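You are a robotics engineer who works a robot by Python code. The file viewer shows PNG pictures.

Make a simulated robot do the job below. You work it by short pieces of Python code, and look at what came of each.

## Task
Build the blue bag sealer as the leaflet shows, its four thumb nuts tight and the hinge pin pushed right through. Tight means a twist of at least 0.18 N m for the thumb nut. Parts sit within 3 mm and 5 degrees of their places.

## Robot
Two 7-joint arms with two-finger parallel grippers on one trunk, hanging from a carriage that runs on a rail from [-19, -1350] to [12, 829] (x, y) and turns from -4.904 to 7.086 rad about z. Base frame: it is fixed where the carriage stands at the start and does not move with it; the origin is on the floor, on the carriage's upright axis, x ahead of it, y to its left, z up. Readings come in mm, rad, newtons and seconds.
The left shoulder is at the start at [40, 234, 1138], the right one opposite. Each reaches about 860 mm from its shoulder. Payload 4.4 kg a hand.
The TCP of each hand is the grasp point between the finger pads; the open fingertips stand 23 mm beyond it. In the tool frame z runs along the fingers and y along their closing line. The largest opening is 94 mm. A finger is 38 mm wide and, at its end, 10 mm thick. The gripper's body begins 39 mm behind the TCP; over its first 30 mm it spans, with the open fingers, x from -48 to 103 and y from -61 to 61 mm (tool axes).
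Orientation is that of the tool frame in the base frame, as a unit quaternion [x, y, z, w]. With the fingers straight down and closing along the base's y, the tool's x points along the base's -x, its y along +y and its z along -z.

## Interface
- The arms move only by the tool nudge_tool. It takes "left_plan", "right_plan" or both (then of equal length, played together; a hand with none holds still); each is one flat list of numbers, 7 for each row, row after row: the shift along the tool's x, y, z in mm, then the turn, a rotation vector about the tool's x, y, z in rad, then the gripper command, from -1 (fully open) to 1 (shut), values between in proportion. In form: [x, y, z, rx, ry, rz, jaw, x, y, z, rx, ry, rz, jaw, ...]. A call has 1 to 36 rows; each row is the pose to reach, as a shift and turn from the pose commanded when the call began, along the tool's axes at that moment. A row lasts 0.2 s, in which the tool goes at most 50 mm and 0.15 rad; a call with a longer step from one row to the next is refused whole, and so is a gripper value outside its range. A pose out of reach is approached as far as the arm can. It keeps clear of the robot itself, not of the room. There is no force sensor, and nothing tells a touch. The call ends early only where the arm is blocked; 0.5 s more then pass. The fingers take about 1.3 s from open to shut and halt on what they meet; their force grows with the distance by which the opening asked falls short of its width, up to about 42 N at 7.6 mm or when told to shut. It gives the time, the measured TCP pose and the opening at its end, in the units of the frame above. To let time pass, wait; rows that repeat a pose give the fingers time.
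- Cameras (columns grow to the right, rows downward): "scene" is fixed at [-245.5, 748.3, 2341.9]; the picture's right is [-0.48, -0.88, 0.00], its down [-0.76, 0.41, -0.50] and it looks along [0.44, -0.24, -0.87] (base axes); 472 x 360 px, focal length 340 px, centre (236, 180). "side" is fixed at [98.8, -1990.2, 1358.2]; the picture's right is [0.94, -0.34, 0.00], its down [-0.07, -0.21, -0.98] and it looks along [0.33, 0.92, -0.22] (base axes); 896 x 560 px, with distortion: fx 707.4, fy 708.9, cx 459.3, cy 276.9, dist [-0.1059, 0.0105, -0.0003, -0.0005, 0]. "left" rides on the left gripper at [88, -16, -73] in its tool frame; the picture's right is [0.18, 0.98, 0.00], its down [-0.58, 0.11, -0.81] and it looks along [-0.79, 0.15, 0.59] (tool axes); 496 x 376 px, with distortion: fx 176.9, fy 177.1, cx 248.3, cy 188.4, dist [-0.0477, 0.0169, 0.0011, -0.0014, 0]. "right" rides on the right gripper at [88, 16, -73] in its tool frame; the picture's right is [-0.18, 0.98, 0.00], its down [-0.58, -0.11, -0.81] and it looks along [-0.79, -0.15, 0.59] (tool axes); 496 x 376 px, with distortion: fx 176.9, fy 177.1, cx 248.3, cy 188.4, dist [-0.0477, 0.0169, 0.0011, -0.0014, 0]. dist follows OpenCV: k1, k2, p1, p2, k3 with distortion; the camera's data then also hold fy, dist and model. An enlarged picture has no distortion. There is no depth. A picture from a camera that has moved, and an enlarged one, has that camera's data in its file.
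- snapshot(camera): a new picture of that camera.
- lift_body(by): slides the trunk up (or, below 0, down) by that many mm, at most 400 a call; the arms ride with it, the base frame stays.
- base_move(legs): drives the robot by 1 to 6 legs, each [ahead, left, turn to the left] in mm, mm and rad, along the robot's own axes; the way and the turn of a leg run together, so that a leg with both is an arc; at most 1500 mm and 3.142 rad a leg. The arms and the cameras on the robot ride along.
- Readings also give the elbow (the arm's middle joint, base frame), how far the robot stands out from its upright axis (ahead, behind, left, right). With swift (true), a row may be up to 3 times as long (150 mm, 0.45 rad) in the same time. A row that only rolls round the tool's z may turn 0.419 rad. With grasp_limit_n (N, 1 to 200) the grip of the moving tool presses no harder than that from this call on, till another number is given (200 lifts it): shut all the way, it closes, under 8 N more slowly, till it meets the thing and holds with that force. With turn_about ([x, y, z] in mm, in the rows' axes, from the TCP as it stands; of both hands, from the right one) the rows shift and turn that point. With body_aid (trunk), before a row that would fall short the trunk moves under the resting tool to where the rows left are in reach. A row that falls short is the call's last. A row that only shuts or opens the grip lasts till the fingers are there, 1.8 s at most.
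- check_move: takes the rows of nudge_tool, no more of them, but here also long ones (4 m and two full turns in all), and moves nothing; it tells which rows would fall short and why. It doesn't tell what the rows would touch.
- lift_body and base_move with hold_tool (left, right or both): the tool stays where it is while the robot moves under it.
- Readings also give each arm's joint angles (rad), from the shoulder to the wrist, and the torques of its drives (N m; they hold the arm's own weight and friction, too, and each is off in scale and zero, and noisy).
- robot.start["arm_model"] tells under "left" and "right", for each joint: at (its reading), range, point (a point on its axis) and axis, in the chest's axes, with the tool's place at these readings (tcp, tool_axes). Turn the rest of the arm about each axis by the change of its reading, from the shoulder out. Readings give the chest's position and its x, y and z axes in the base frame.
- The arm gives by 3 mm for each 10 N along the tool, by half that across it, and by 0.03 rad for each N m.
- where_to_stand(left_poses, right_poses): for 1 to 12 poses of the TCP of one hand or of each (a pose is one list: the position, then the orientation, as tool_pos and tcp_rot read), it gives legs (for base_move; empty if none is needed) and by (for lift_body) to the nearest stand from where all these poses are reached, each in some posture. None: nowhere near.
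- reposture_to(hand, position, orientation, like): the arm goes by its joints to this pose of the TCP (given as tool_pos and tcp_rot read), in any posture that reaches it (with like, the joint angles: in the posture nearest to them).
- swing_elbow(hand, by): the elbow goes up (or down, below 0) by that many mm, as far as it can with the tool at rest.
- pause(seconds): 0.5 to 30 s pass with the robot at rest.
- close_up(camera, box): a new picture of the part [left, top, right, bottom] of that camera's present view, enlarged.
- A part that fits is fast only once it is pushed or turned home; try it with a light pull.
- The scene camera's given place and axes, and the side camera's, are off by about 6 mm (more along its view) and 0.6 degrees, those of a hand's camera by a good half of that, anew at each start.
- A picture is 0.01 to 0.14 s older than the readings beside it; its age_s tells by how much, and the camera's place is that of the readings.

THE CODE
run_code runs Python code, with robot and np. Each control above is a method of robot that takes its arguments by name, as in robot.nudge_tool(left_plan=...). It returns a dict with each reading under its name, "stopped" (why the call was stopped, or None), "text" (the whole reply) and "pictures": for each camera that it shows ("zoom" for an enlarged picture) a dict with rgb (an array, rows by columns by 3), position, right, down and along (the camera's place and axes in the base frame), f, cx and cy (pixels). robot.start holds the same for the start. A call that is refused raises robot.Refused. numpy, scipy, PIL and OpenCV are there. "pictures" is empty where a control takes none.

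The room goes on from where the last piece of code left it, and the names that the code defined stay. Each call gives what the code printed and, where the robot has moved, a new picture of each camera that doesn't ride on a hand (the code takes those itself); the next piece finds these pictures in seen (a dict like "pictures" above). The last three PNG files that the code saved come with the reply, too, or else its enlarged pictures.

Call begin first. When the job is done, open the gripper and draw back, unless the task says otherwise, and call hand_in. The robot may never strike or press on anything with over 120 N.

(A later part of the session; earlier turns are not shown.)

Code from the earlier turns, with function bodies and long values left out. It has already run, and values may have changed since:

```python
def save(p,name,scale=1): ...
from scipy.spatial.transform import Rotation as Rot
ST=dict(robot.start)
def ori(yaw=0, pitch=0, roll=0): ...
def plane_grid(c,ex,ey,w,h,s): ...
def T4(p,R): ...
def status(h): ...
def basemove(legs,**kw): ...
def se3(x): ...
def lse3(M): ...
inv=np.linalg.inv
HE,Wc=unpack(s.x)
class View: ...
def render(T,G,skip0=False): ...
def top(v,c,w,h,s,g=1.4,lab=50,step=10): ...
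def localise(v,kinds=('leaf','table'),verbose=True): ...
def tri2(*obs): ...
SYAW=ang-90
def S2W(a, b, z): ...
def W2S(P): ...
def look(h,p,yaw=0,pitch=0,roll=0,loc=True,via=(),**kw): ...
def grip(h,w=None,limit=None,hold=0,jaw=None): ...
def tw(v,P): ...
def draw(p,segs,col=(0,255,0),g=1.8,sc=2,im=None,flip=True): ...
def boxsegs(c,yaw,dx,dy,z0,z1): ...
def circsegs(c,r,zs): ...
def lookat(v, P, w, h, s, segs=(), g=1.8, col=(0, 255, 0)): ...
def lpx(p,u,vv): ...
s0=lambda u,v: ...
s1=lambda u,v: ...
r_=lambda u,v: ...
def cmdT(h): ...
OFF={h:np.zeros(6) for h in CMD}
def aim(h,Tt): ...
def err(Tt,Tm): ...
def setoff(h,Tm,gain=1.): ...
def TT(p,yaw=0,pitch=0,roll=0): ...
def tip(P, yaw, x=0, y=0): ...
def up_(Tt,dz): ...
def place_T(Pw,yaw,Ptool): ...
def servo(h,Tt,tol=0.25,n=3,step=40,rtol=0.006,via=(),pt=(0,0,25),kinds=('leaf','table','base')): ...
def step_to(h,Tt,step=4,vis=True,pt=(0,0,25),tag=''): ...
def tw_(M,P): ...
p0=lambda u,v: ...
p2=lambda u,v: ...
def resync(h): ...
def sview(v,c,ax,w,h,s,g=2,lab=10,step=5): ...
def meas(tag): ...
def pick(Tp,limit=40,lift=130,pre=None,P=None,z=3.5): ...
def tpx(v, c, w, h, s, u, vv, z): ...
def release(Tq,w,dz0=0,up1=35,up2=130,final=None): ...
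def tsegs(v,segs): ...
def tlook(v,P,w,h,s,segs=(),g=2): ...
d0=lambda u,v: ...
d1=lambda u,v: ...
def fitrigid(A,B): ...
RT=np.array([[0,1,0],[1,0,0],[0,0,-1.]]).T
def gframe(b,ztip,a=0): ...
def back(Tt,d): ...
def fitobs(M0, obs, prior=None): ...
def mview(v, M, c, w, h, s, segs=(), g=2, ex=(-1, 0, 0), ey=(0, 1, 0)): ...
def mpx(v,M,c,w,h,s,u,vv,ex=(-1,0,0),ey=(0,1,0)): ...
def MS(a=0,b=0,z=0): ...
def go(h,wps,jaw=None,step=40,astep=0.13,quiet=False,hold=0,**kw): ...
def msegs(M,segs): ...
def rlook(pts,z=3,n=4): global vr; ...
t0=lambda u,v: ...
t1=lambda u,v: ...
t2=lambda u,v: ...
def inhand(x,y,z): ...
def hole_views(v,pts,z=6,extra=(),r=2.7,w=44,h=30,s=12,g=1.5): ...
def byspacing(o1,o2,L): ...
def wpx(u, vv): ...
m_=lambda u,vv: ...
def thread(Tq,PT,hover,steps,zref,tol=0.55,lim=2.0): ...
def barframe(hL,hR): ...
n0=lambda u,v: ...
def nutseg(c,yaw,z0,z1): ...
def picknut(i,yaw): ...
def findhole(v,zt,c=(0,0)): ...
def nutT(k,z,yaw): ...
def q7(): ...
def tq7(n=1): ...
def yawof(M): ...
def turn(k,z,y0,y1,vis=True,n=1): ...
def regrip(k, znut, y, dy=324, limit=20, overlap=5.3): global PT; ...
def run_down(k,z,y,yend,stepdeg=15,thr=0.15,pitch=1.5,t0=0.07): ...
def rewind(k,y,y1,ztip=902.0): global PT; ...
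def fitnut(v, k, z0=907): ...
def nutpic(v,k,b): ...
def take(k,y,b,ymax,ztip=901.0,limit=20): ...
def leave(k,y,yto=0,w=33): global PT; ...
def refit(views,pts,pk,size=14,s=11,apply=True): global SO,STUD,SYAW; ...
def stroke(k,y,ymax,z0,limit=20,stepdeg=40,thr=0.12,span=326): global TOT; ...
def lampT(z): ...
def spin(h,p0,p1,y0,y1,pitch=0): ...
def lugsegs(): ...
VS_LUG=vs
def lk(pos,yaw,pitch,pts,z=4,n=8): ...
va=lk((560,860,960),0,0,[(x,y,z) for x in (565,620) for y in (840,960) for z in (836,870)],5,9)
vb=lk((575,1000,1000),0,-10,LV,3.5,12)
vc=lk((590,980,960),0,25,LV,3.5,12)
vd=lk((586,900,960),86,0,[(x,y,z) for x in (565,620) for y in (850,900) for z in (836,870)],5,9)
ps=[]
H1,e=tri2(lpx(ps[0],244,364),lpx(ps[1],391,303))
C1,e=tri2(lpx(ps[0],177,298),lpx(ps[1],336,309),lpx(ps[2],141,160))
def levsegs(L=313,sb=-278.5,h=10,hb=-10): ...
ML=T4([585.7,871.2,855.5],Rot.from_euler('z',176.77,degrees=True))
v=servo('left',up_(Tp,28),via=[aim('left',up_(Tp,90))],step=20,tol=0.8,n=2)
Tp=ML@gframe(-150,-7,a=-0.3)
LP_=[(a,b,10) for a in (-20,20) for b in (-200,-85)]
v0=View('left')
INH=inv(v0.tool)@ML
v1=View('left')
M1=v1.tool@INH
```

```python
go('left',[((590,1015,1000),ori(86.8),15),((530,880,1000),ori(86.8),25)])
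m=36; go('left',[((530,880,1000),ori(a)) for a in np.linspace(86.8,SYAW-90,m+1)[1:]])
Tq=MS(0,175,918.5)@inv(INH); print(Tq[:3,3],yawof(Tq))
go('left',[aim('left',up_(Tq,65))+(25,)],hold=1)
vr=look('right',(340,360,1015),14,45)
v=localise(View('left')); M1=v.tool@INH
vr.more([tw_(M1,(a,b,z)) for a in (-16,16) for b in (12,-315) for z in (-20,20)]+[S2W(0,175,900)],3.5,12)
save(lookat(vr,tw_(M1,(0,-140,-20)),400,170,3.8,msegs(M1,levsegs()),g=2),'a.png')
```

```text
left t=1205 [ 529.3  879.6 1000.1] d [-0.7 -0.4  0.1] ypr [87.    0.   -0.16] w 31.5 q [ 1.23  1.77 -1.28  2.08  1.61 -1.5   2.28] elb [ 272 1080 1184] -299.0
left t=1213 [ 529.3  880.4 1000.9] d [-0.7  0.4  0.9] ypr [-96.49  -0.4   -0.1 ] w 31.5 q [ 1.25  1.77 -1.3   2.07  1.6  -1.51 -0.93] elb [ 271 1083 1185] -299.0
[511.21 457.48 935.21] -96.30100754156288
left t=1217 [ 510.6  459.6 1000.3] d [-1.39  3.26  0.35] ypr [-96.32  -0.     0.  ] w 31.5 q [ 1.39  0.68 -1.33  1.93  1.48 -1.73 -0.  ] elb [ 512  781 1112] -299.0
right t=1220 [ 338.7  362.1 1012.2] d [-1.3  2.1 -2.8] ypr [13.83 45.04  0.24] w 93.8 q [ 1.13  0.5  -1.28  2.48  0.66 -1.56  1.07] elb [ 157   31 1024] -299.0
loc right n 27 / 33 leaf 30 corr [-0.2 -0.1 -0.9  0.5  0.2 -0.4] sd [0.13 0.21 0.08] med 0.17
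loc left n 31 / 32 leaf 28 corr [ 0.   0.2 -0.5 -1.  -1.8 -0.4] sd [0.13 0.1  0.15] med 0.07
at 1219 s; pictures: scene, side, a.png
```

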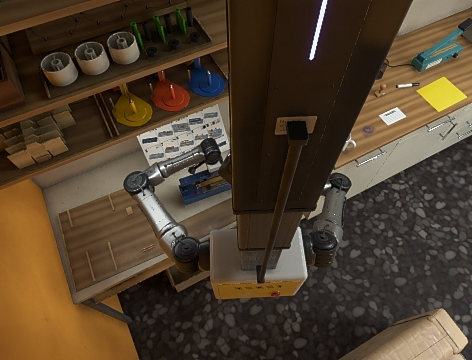

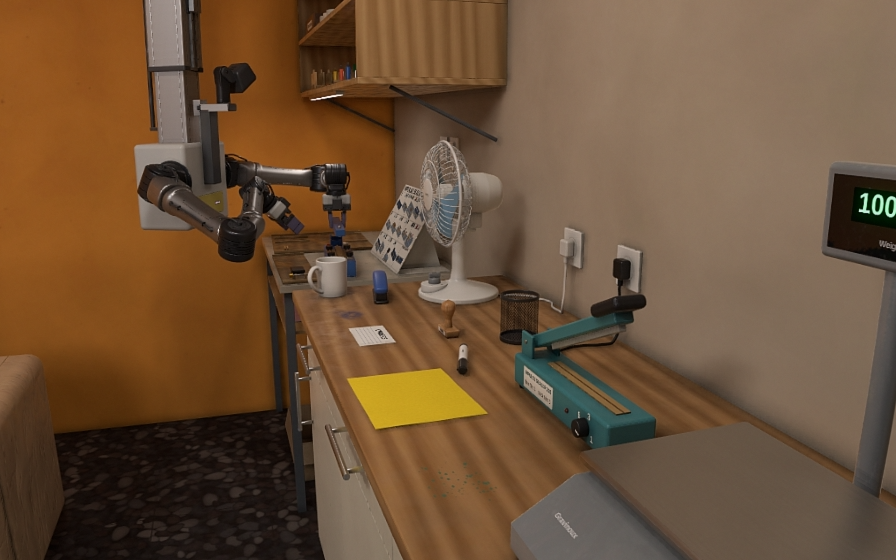

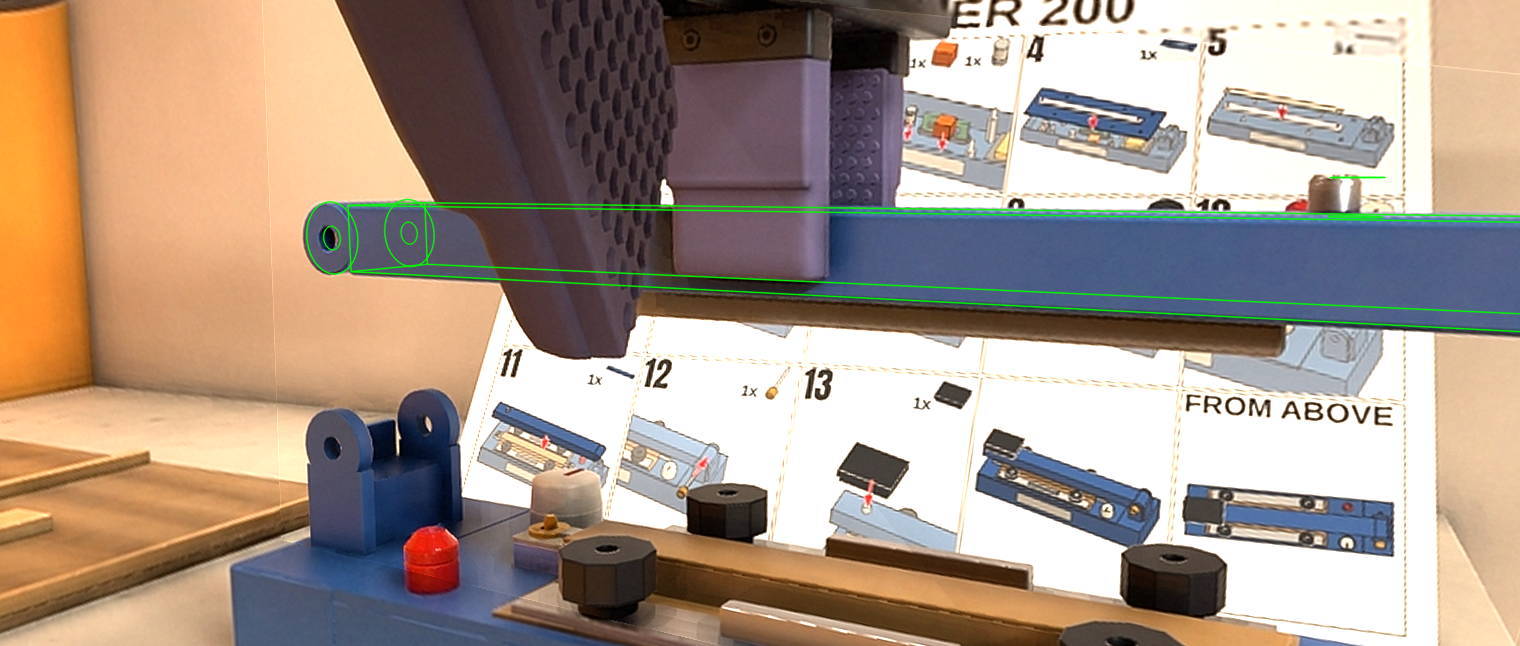

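```python
v.more([tw_(M1,p) for p in LP_],6,12)
def edges(v,M,z,a0,bs,half=2.5,s=20):
    out=[]
    for b in bs:
        im=render(v.T,plane_grid(tw_(M,(a0,b,z)),M[:3,0],M[:3,1],2*half,6,s)).astype(float).mean(0)
        ch=(im[:,2]-im[:,0])/(im.sum(1)+1); ch=np.convolve(ch,np.ones(3)/3,'same'); g=np.abs(np.gradient(ch))[4:-4]; j=np.argmax(g); w=np.clip(g-0.5*g[j],0,None)*(np.abs(np.arange(len(g))-j)<8)
        out.append((b,a0+((w*np.arange(len(g))).sum()/w.sum()+4)/s-half,g[j]))
    return np.array(out)
for a0 in (-17,15): print(edges(v,M1,10,a0,np.arange(-200,-75,10)).T.round(2))
save(mview(v,M1,(0,-140,10),60,150,6.5,levsegs()),'a.png')
save(np.hstack([mview(u,MS(),(0,175,z),60,50,12,[np.array([[a,150,z],[a,200,z]]) for a in (-16.5,16.5)],g=2.4) for u,z in ((VS_LUG[1],906.5),(VS_LUG[2],906.5))]),'b.png')
save(np.hstack([mview(u,MS(),(0,175,z),60,50,12,[np.array([[a,150,z],[a,200,z]]) for a in (-16.5,16.5)],g=2.4) for u,z in ((VS_LUG[1],930),(VS_LUG[2],930))]),'c.png')
print([W2S(u.cam[:3,3]) for u in VS_LUG])
```

```text
[[-200.   -190.   -180.   -170.   -160.   -150.   -140.   -130.   -120.   -110.   -100.    -90.    -80.  ]
 [ -16.56  -16.67  -16.81  -16.69  -16.12  -16.09  -16.21  -17.28  -18.11  -16.84  -16.89  -16.93  -17.15]
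 [   0.04    0.04    0.03    0.03    0.04    0.03    0.04    0.02    0.03    0.05    0.07    0.07    0.07]]
[[-200.   -190.   -180.   -170.   -160.   -150.   -140.   -130.   -120.   -110.   -100.    -90.    -80.  ]
 [  14.66   14.62   14.56   14.47   14.44   14.4    14.32   14.28   14.44   14.24   14.23   14.15   14.15]
 [   0.03    0.03    0.03    0.03    0.04    0.05    0.08    0.05    0.03    0.02    0.02    0.02    0.02]]
[array([-122.36,  158.47, 1049.67]), array([ -12.52,  275.4 , 1056.39]), array([  29.44,   44.98, 1062.24])]
at 1219 s; pictures: a.png, b.png, c.png
```

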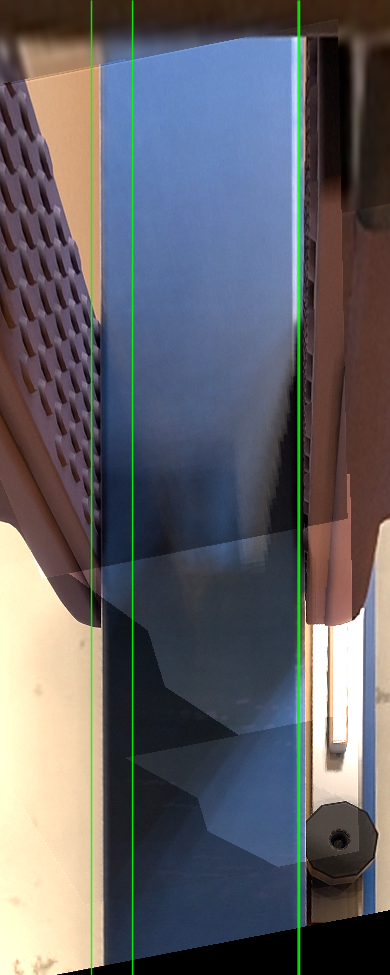

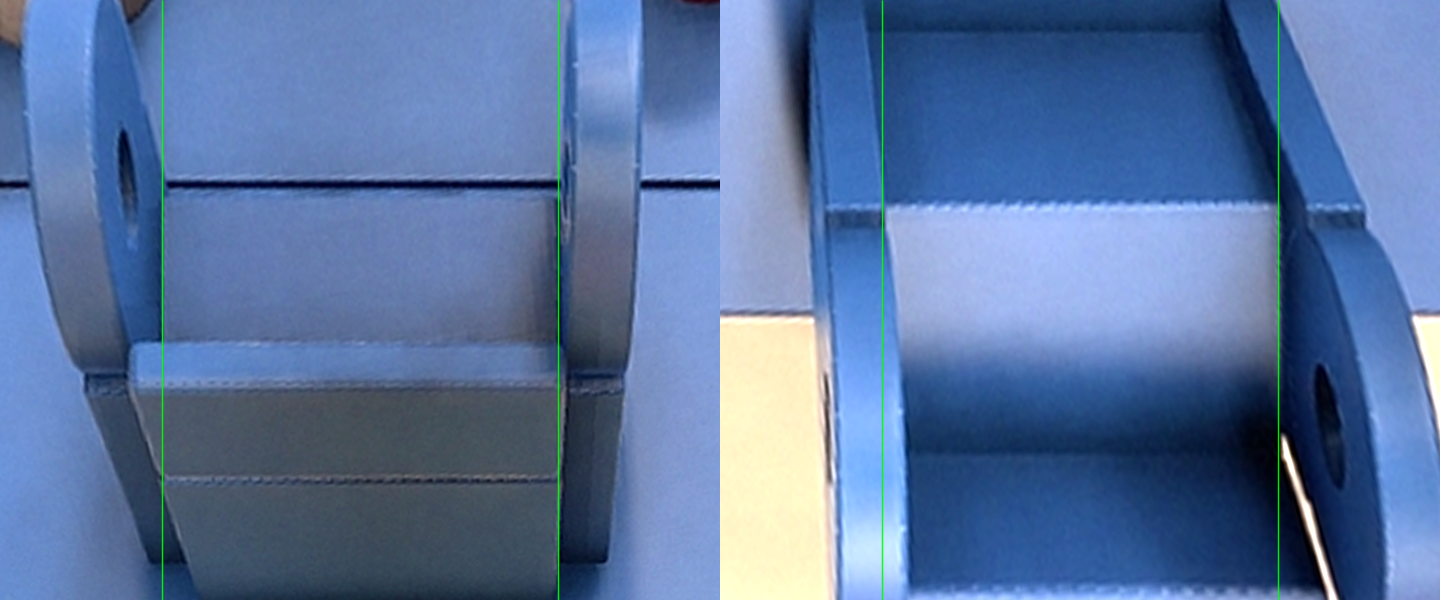

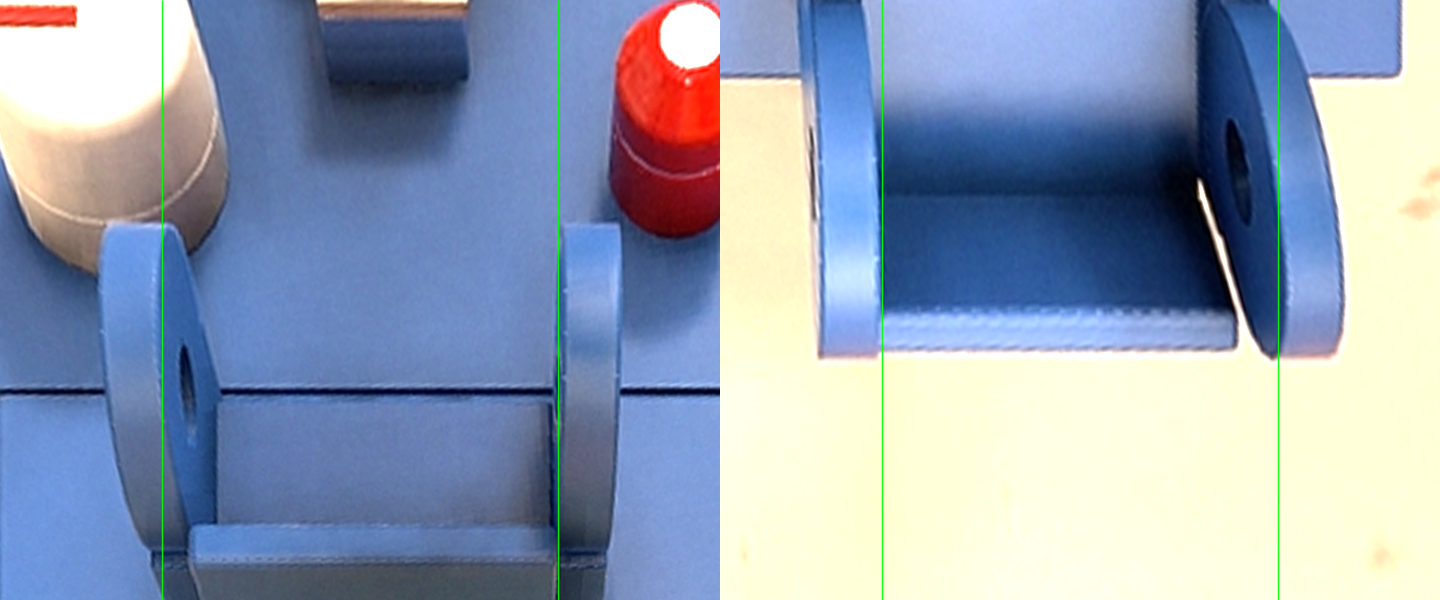

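```python
INH=INH@se3([-1.63,0,0,0,0,0.0043]); PT=INH[:3,3].copy(); print(PT,Rot.from_matrix(INH[:3,:3]@RT.T).as_rotvec()*1e3)
def levT(dz,db=0,da=0): return MS(da,175+db,918.5+dz)@inv(INH)
v=servo('left',levT(28,-0.7),step=10,tol=0.5,n=4,pt=PT)
M1=v.tool@INH; print(lse3(inv(MS(0,175,918.5))@M1)*[1,1,1,1e3,1e3,1e3])
vr=rlook([tw_(M1,(-16,0,0)),S2W(-21,175,918.5)],6,2); vr.at(tw_(M1,(-16,-280,0)),3)
def lugsegs():
    o=[]; an=np.linspace(0,2*np.pi,33)
    for a in (-21.6,16.6):
        o.append(np.c_[np.full(33,a),174.8+3.7*np.cos(an),918.5+3.7*np.sin(an)])
        o.append(np.c_[np.full(17,a),174.8+12*np.cos(an[:17]),918.5+12*np.sin(an[:17])])
    return o
save(np.hstack([lookat(vr,S2W(0,175,932),70,70,11,msegs(M1,levsegs())+msegs(MS(),lugsegs()),g=2.4),lookat(vr,tw_(M1,(0,-285,-10)),70,70,11,msegs(M1,levsegs()),g=2.4)]),'a.png')
```

```text
[149.35   0.11  16.58] [-4.27  0.88  0.24]
servo left n 20 err [2.14 0.31 0.25] [ 1.9  4.1 -5.6] w 31.5
servo left n 20 err [-1.59  0.58 -0.38] [-2.5 -4.1  3.2] w 31.5
servo left n 20 err [-0.53  0.12 -0.64] [-2.2 -4.   3.6] w 31.5
servo left n 21 err [ 1.25 -0.1   0.03] [ 1.7  5.  -5.5] w 31.5
[-1.25 -0.74 27.97 -1.14 -5.12  5.47]
at 1222 s; pictures: scene, side, a.png
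```

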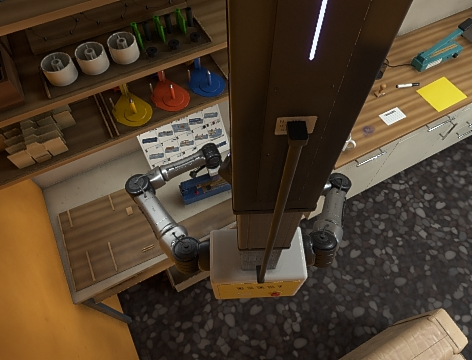

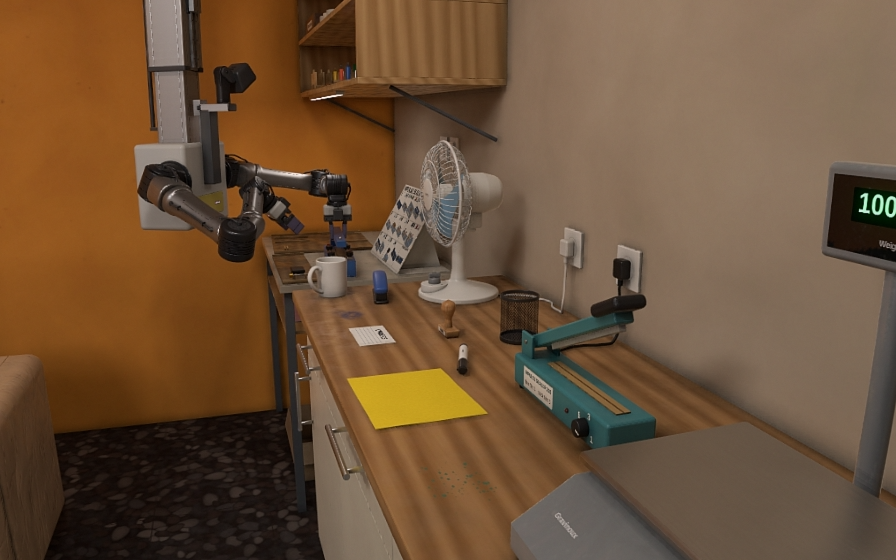

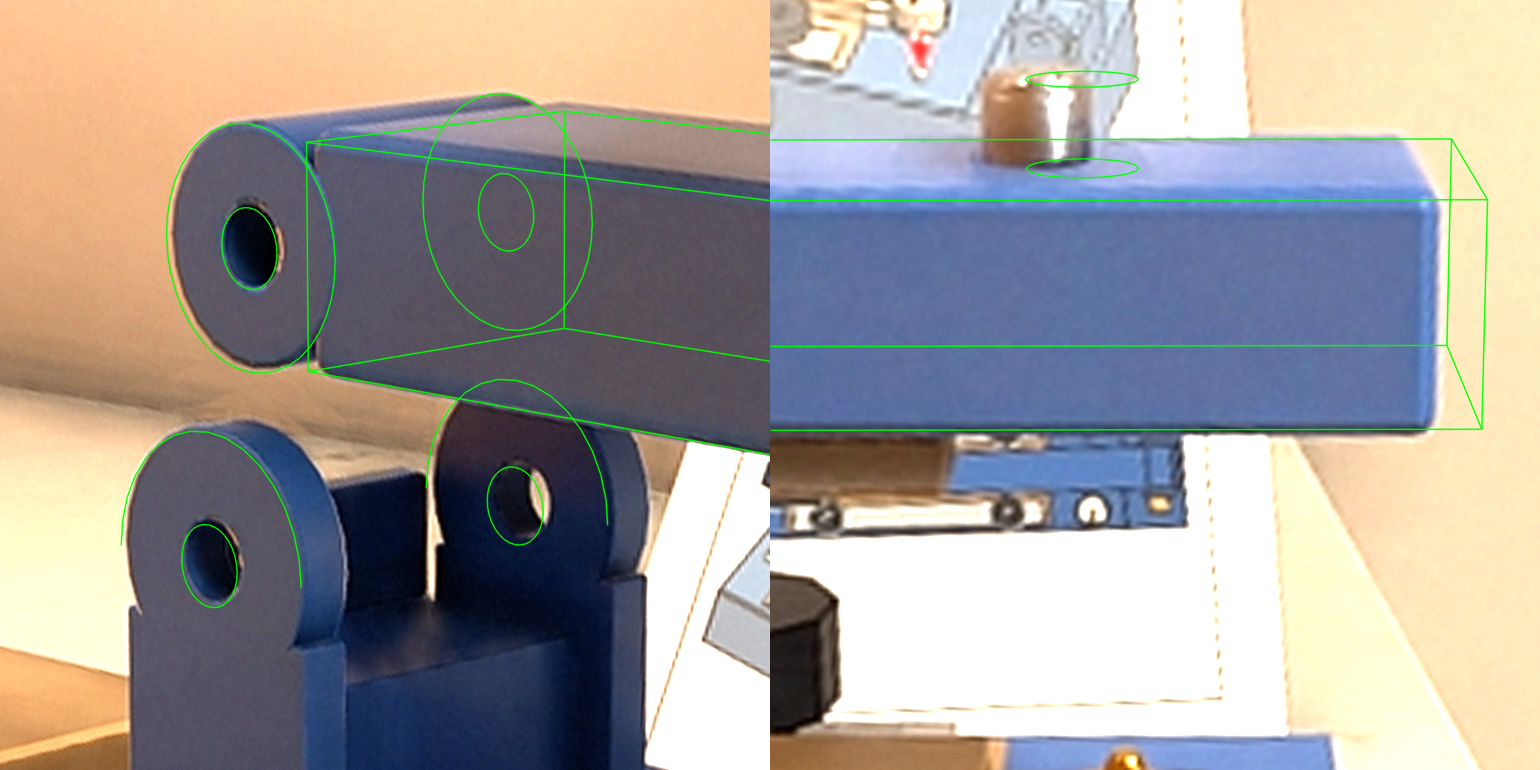

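```python
def tservo(Tt,pt,tol=0.35,n=5,g=0.8,step=3,axes=(0,1,2)):
    for i in range(n):
        go('left',[aim('left',Tt)+(step,)],hold=1,quiet=True); v=localise(View('left'),verbose=False)
        ep=((Tt-v.tool)@np.r_[pt,1])[:3]; es=Rot.from_euler('z',-SYAW,degrees=True).apply(ep); print('tservo n',v.nm,'err(abz)',es,(err(Tt,v.tool)[3:]*1e3).round(1))
        if np.abs(es[list(axes)]).max()<tol or i==n-1: break
        OFF['left'][:3]+=g*ep
    return v
OFF['left'][:3]-=0.4*np.array([1.25,-0.1,0])
v=tservo(levT(24.8,-0.8),PT,axes=(0,))
for dz in (23,21.5):
    v=step_to('left',levT(dz,-0.8),step=2,pt=PT)
M1=v.tool@INH; vr=rlook([tw_(M1,(-16,0,0))],6,1)
save(lookat(vr,S2W(0,175,930),60,60,12,msegs(M1,levsegs())+msegs(MS(),lugsegs()),g=2.4),'a.png')
```

```text
tservo n 20 err(abz) [-0.36 -0.42  1.41] [6.1 1.1 0.6]
tservo n 19 err(abz) [0.1  0.47 1.23] [6.  0.8 0.7]
 z aim 941.5 off [-0.42 -0.56 -0.51] [-6.  -1.1 -0.7] n 19 w 31.5 tq [20.2  0.9  8.6  1.1  0.   0.   0.1]
 z aim 940.0 off [ 0.1  -0.95 -0.41] [-5.6 -0.7 -0.4] n 19 w 31.5 tq [20.   0.3  8.7  0.8  0.  -0.   0.1]
at 1225 s; pictures: scene, side, a.png
```

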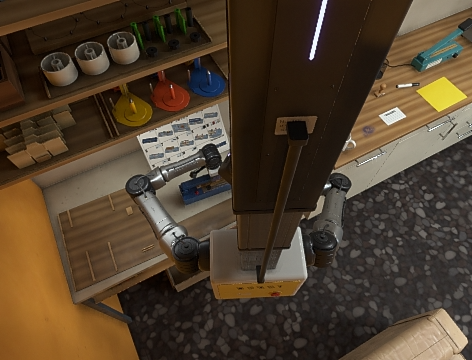

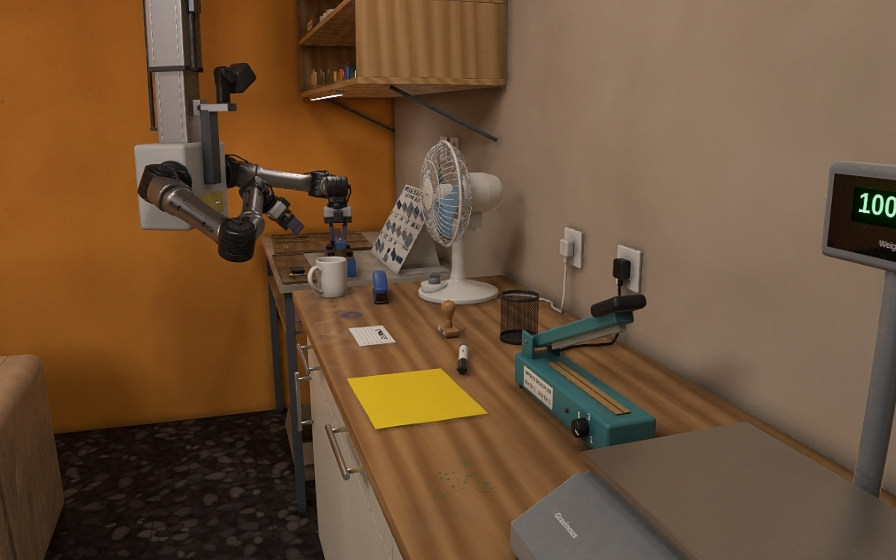

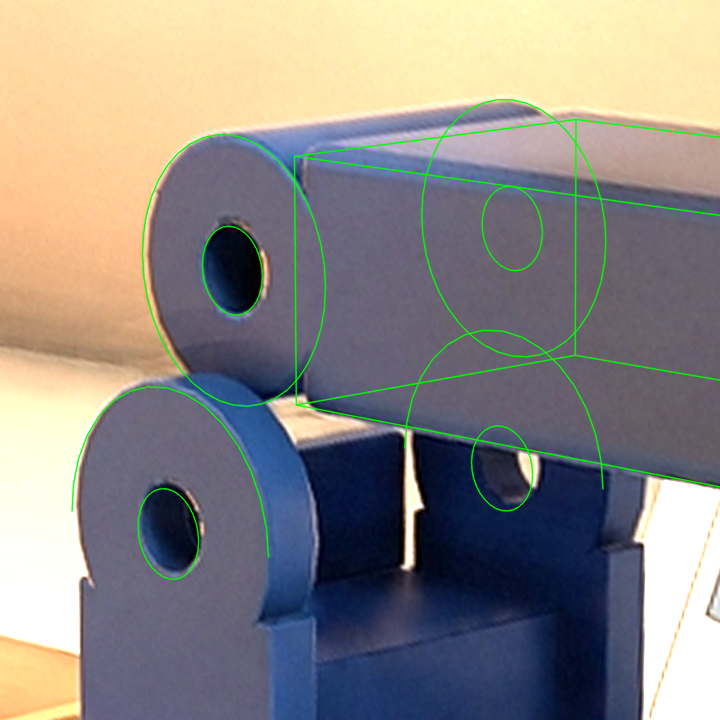

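```python
dr=np.array([0.003,0,0]); OFF['left'][3:]+=dr; OFF['left'][:3]-=np.cross(dr,levT(0)[:3,:3]@PT)
for dz,db in ((18,-0.8),(13,-0.8),(8,-0.8),(4,-0.3),(2,0)):
    v=step_to('left',levT(dz,db),step=2,pt=PT)
M1=v.tool@INH; print(lse3(inv(MS(0,175,918.5))@M1)*[1,1,1,1e3,1e3,1e3]); vr=rlook([tw_(M1,(-16,0,0))],6,1); vr.at(tw_(M1,(-16,-260,-15)),4)
def levs(): return levsegs(309,-274.3)
save(np.hstack([lookat(vr,S2W(0,175,920),60,60,12,msegs(M1,levs())+msegs(MS(),lugsegs()),g=2.4),lookat(vr,tw_(M1,(0,-275,-10)),70,60,12,g=2.4)]),'a.png')
```

```text
z aim 936.5 off [-0.25 -0.95 -0.87] [-5.8 -1.1 -0.7] n 18 w 31.5 tq [19.8  0.6  8.4  1.2 -0.   0.1  0.1]
 z aim 931.5 off [-1.   -0.93 -0.39] [-5.5 -1.3 -0.8] n 17 w 31.5 tq [20.6  0.8  8.8  1.   0.1 -0.1  0.1]
 z aim 926.5 off [-0.14 -0.42 -1.15] [-5.5 -0.9 -1.3] n 16 w 31.5 tq [20.   0.4  8.8  1.  -0.   0.   0.2]
 z aim 922.5 off [-0.62 -0.68 -0.63] [-5.6 -0.8 -1.1] n 15 w 31.5 tq [20.1  0.4  8.8  1.   0.  -0.1  0.1]
 z aim 920.5 off [-0.97 -0.5  -0.79] [-5.4 -0.7 -1. ] n 14 w 31.5 tq [19.9  0.4  8.6  1.1 -0.  -0.1  0.2]
[-0.97 -0.5   1.21 -5.32 -1.3  -1.03]
at 1229 s; pictures: scene, side, a.png
```

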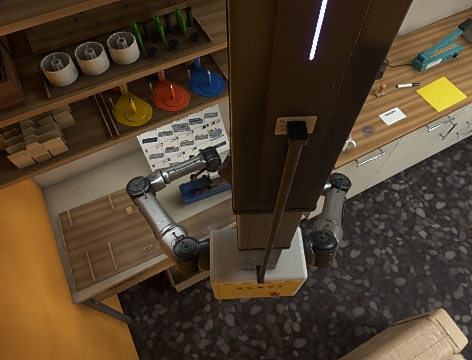

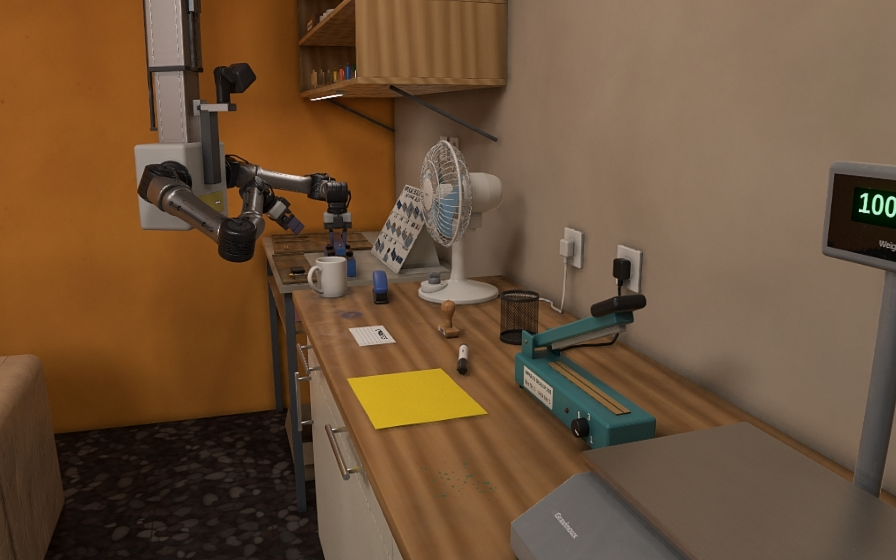

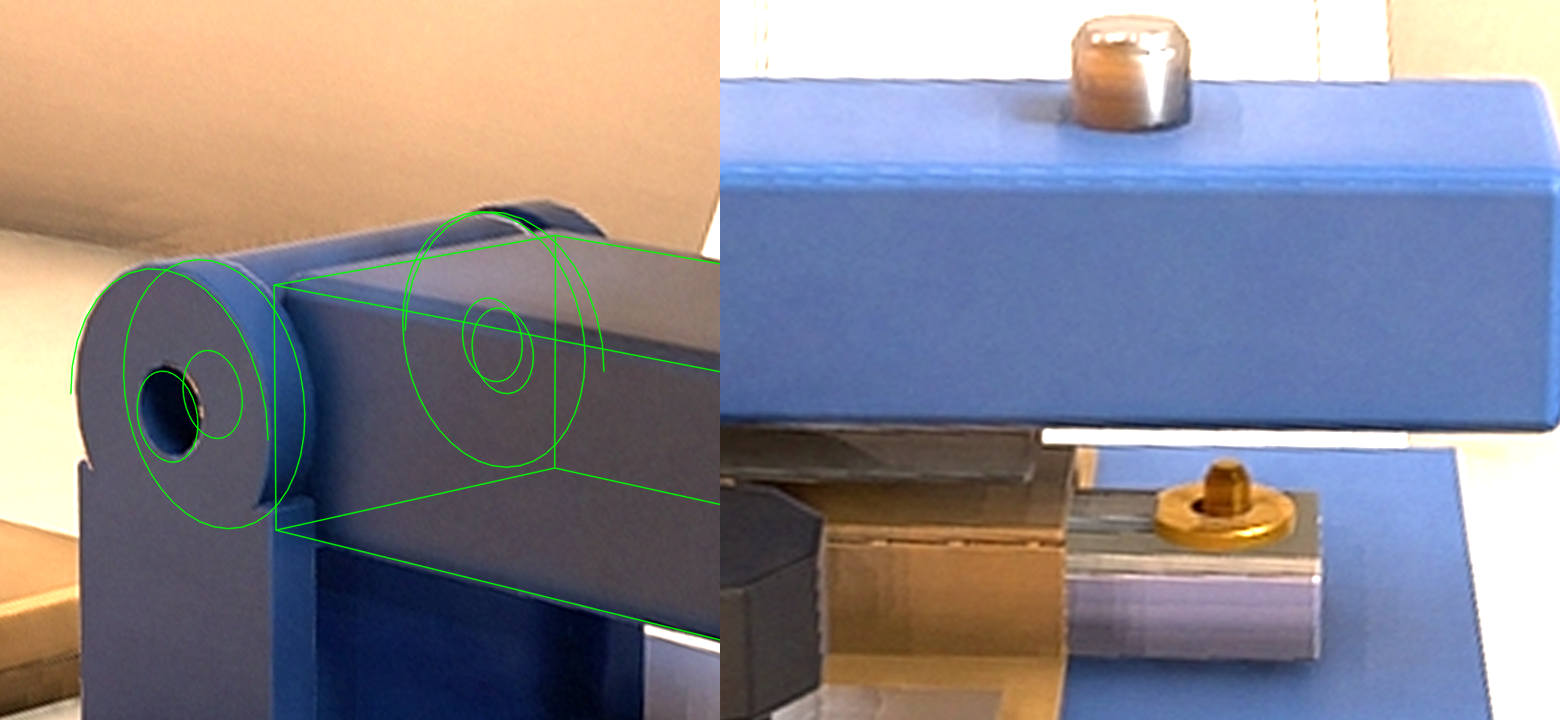

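```python
OFF['left'][:3]+=[0.8,0.2,0]
for dz,db in ((1,0.1),(0,0.1),(-1,0.1),(-2,0.1)):
    v=step_to('left',levT(dz,db),step=2,pt=PT); print('   grip point dz',(v.tool-levT(0))[2,3].round(2))
M1=v.tool@INH; print(lse3(inv(MS(0,175,918.5))@M1)*[1,1,1,1e3,1e3,1e3]); vr=rlook([tw_(M1,(-16,0,0))],6,1); vr.at(tw_(M1,(-16,-260,-15)),4)
save(np.hstack([lookat(vr,S2W(0,175,920),60,60,12,msegs(M1,levs()),g=2.4),lookat(vr,tw_(M1,(0,-275,-10)),70,60,12,g=2.4)]),'a.png')
```

```text
z aim 919.5 off [ 0.6   0.01 -0.9 ] [-2.8 -0.7  0.1] n 14 w 31.5 tq [20.4  0.8  8.6  1.2 -0.  -0.   0.1]
   grip point dz 0.5
 z aim 918.5 off [0.66 0.04 0.  ] [-1.3 -2.1 -0.7] n 14 w 31.5 tq [19.7  1.   8.4  0.9  0.1 -0.1  0.1]
   grip point dz 0.16
 z aim 917.5 off [0.62 0.01 1.  ] [-0.8 -2.3 -0.4] n 14 w 31.5 tq [18.9  1.1  7.9  1.   0.   0.   0.1]
   grip point dz 0.08
 z aim 916.5 off [0.64 0.03 1.96] [-0.7 -2.4 -0.4] n 14 w 31.5 tq [18.   1.2  7.2  0.7 -0.1  0.1  0.1]
   grip point dz 0.03
[ 0.64  0.13 -0.04 -0.46 -2.52 -0.45]
at 1231 s; pictures: scene, side, a.png
```

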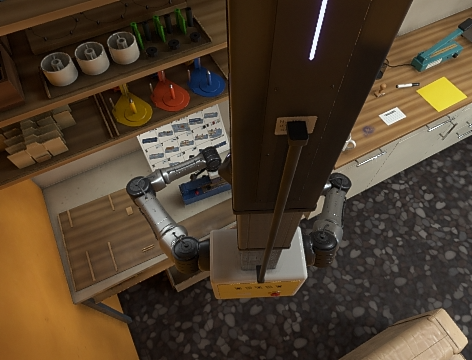

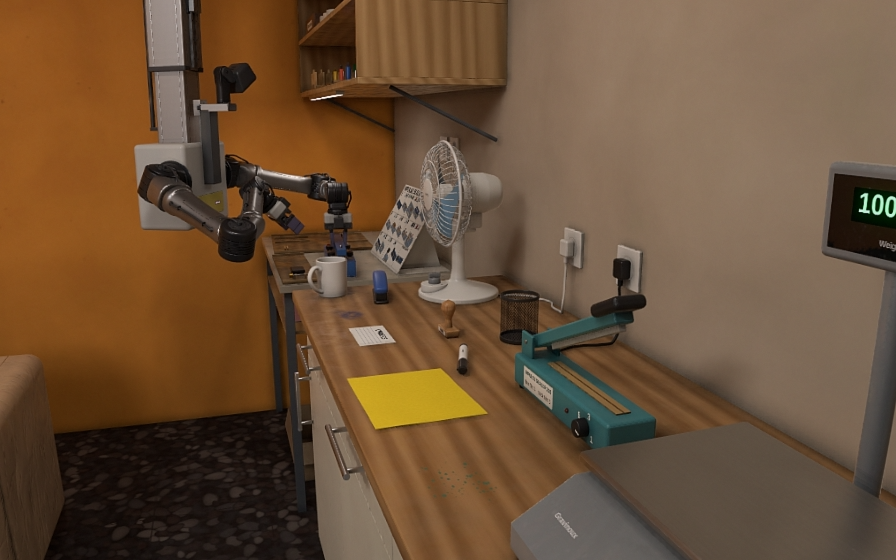

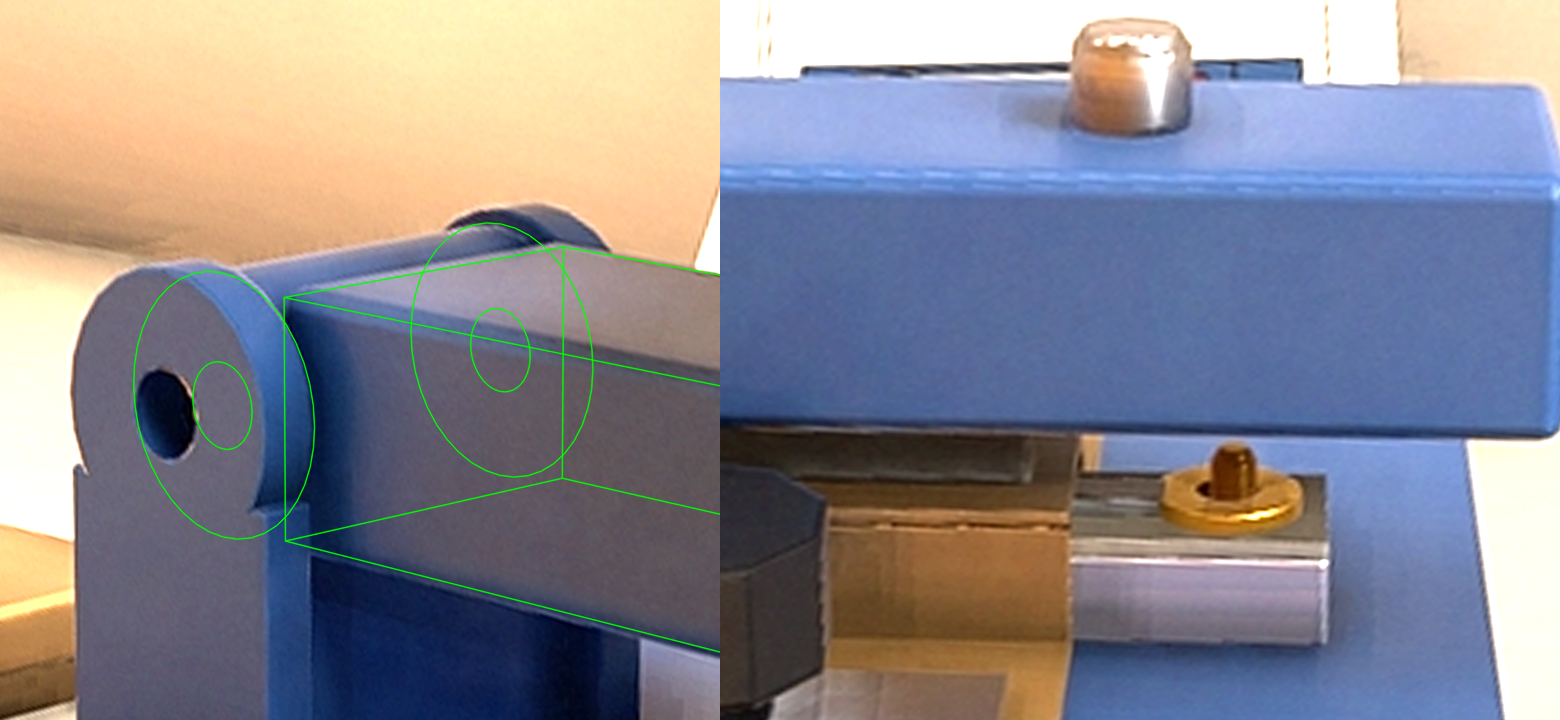

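```python
release(levT(-0.2,0.1),46,up1=35,up2=85,final=92)
go('right',[((290,120,1030),ori(46,38))])
go('left',[((553,480,1020),ori(-30))])
basemove([[0,0,0.449],[0,-125,0]]); status('left'); status('right')
```

```text
left width 45.6
left width 91.9
right t=1237 [ 288.5  121.8 1028.9] d [-1.5  1.8 -1.1] ypr [45.86 38.27  0.3 ] w 93.8 q [ 1.17  1.25 -1.12  2.19  1.75 -1.07 -0.39] elb [ -86  -66 1119] -299.0
left t=1239 [ 552.2  479.8 1020.9] d [-0.8 -0.2  0.9] ypr [-29.91   0.06  -0.22] w 91.9 q [ 1.42  0.73 -1.31  1.84  1.5  -1.75  1.02] elb [ 513  800 1122] -299.0
base [4.3, 406.3, -0.006]
left t=1242 [ 519.8  598.  1020.4] d [0.04 0.12 0.06] ypr [-4.47 -0.    0.  ] w 91.9 q [ 1.42  0.72 -1.31  1.84  1.5  -1.75  1.02] elb [ 345  870 1124] -299.0
right t=1242 [ 437.5  159.1 1029.4] d [-0.18 -0.08 -0.16] ypr [71.86 38.17  0.16] w 93.8 q [ 1.17  1.25 -1.12  2.19  1.75 -1.07 -0.39] elb [ 186 -172 1118] -299.0
at 1242 s; pictures: scene, side
```

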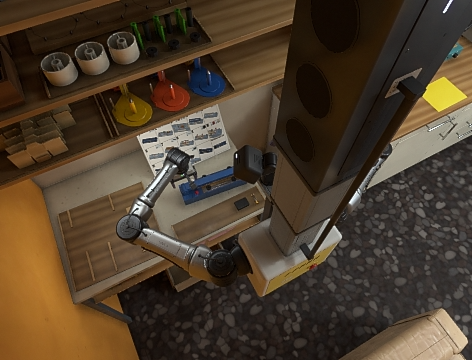

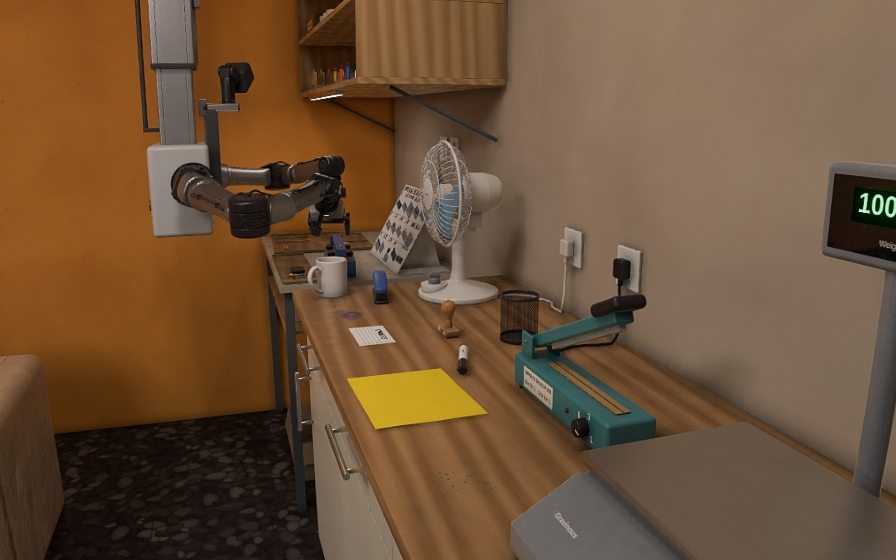

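```python
def campose(C,yaw,pitch,h='left'):
    R=ori(yaw,pitch); return T4(np.array(C,float)-R.apply(HE[h][:3,3]),R)
Tc=campose(S2W(-215,174.8,918.5),SYAW,33); print(W2S(Tc[:3,3]))
go('left',[(Tc[:3,3]+[0,0,110],ori(SYAW,33))])
v=servo('left',Tc,step=15,tol=0.8,n=3,pt=HE['left'][:3,3]); print(W2S(v.cam[:3,3]))
v.at(S2W(-21,175,918.5),6)
save(lookat(v,S2W(-21.6,174.8,918.5),36,36,24,g=2),'a.png'); vax=v
```

```text
[-103.88  188.71  905.59]
left t=1244 [ 425.7  628.9 1014.4] d [-1.94 -2.31 -1.19] ypr [-6.72 33.05  0.08] w 91.9 q [ 1.29  1.05 -1.29  2.48  0.95 -1.52  1.26] elb [ 252  952 1112] -299.0
servo left n 10 err [-1.17  0.37  0.28] [-0.7 -1.8  0.5] w 91.9
servo left n 10 err [-0.31  0.15  0.1 ] [-0.3 -1.3  0.3] w 91.9
[-214.67  174.68  918.4 ]
at 1246 s; pictures: scene, side, a.png
```

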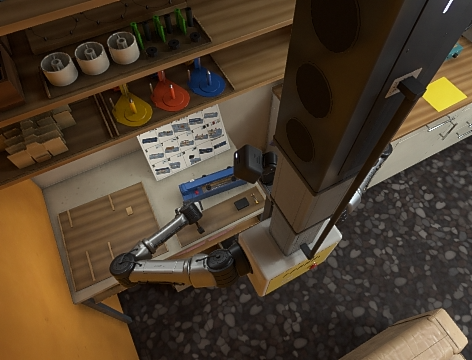

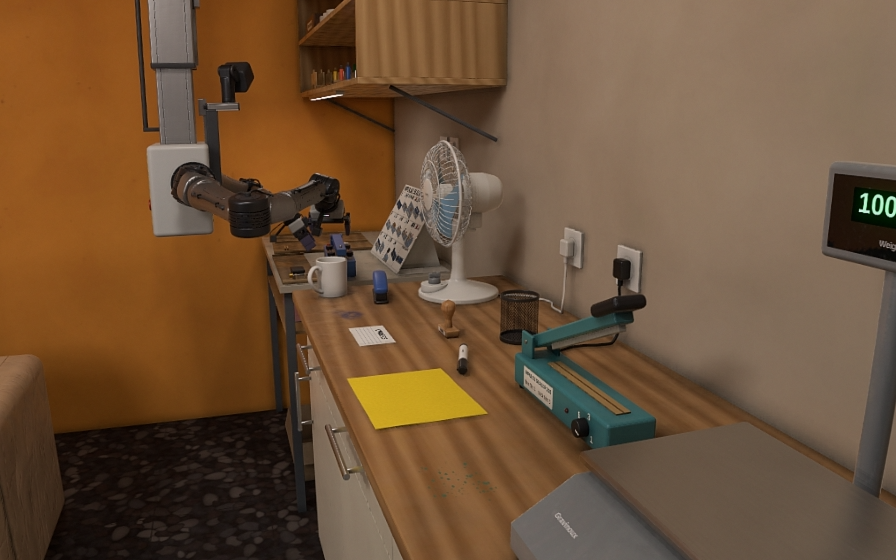

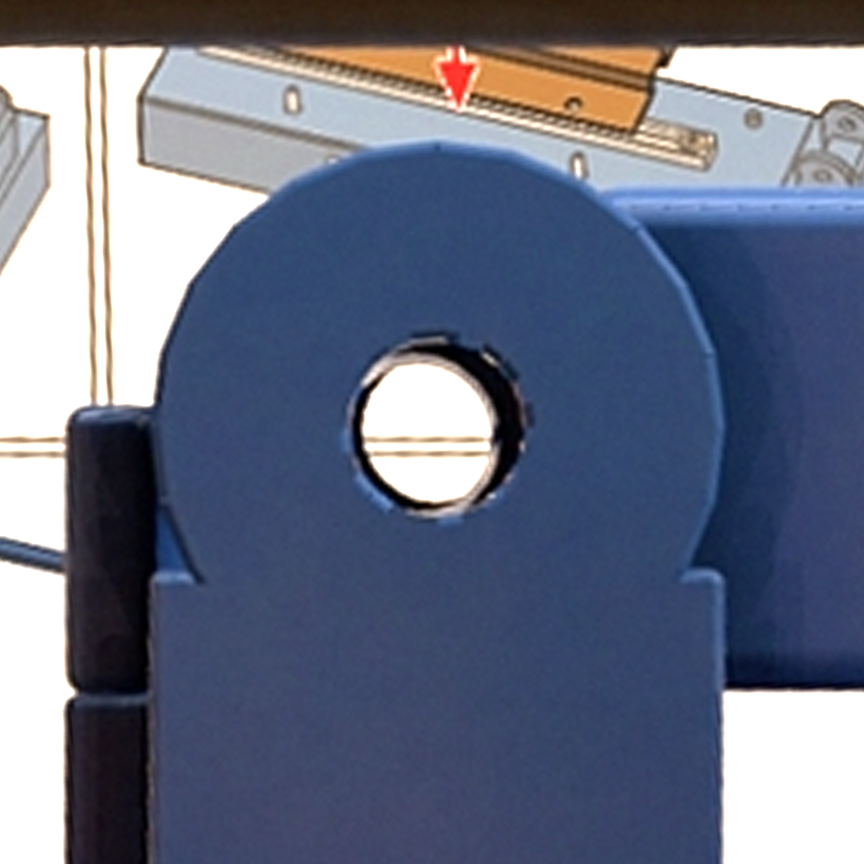

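```python
go('left',[(Tc[:3,3]+[0,0,100],ori(SYAW,33)),((380,480,1000),ori(-10,0))],quiet=True)
PN=[(x,y,z) for x in (315,390) for y in (305,335) for z in (836,856)]
va=lk((350,335,930),-90,10,PN,5,6)
vb=lk((345,320,935),0,-5,PN,5,6)
save(np.hstack([top(u,(350,320,848),60,100,9,g=1.8,lab=10,step=5) for u in (va,vb)]),'a.png')
save(lookat(va,(350,320,845),110,60,12,g=1.8),'b.png')
```

```text
left t=1251 [349.5 333.6 930.1] d [-0.5 -1.4  0.1] ypr [-89.75   9.82  -0.1 ] w 91.9 q [ 1.34  0.19 -1.57  2.05  1.31 -1.47  0.28] elb [ 410  685 1076] -299.0
loc left n 0 / 0
left t=1254 [344.6 320.1 934.2] d [-0.4  0.1 -0.8] ypr [ 0.11 -5.16 -0.11] w 91.9 q [ 1.24  0.07 -1.45  1.92  1.38 -1.74  1.82] elb [ 404  637 1043] -299.0
loc left n 0 / 0
at 1254 s; pictures: scene, side, a.png, b.png
```

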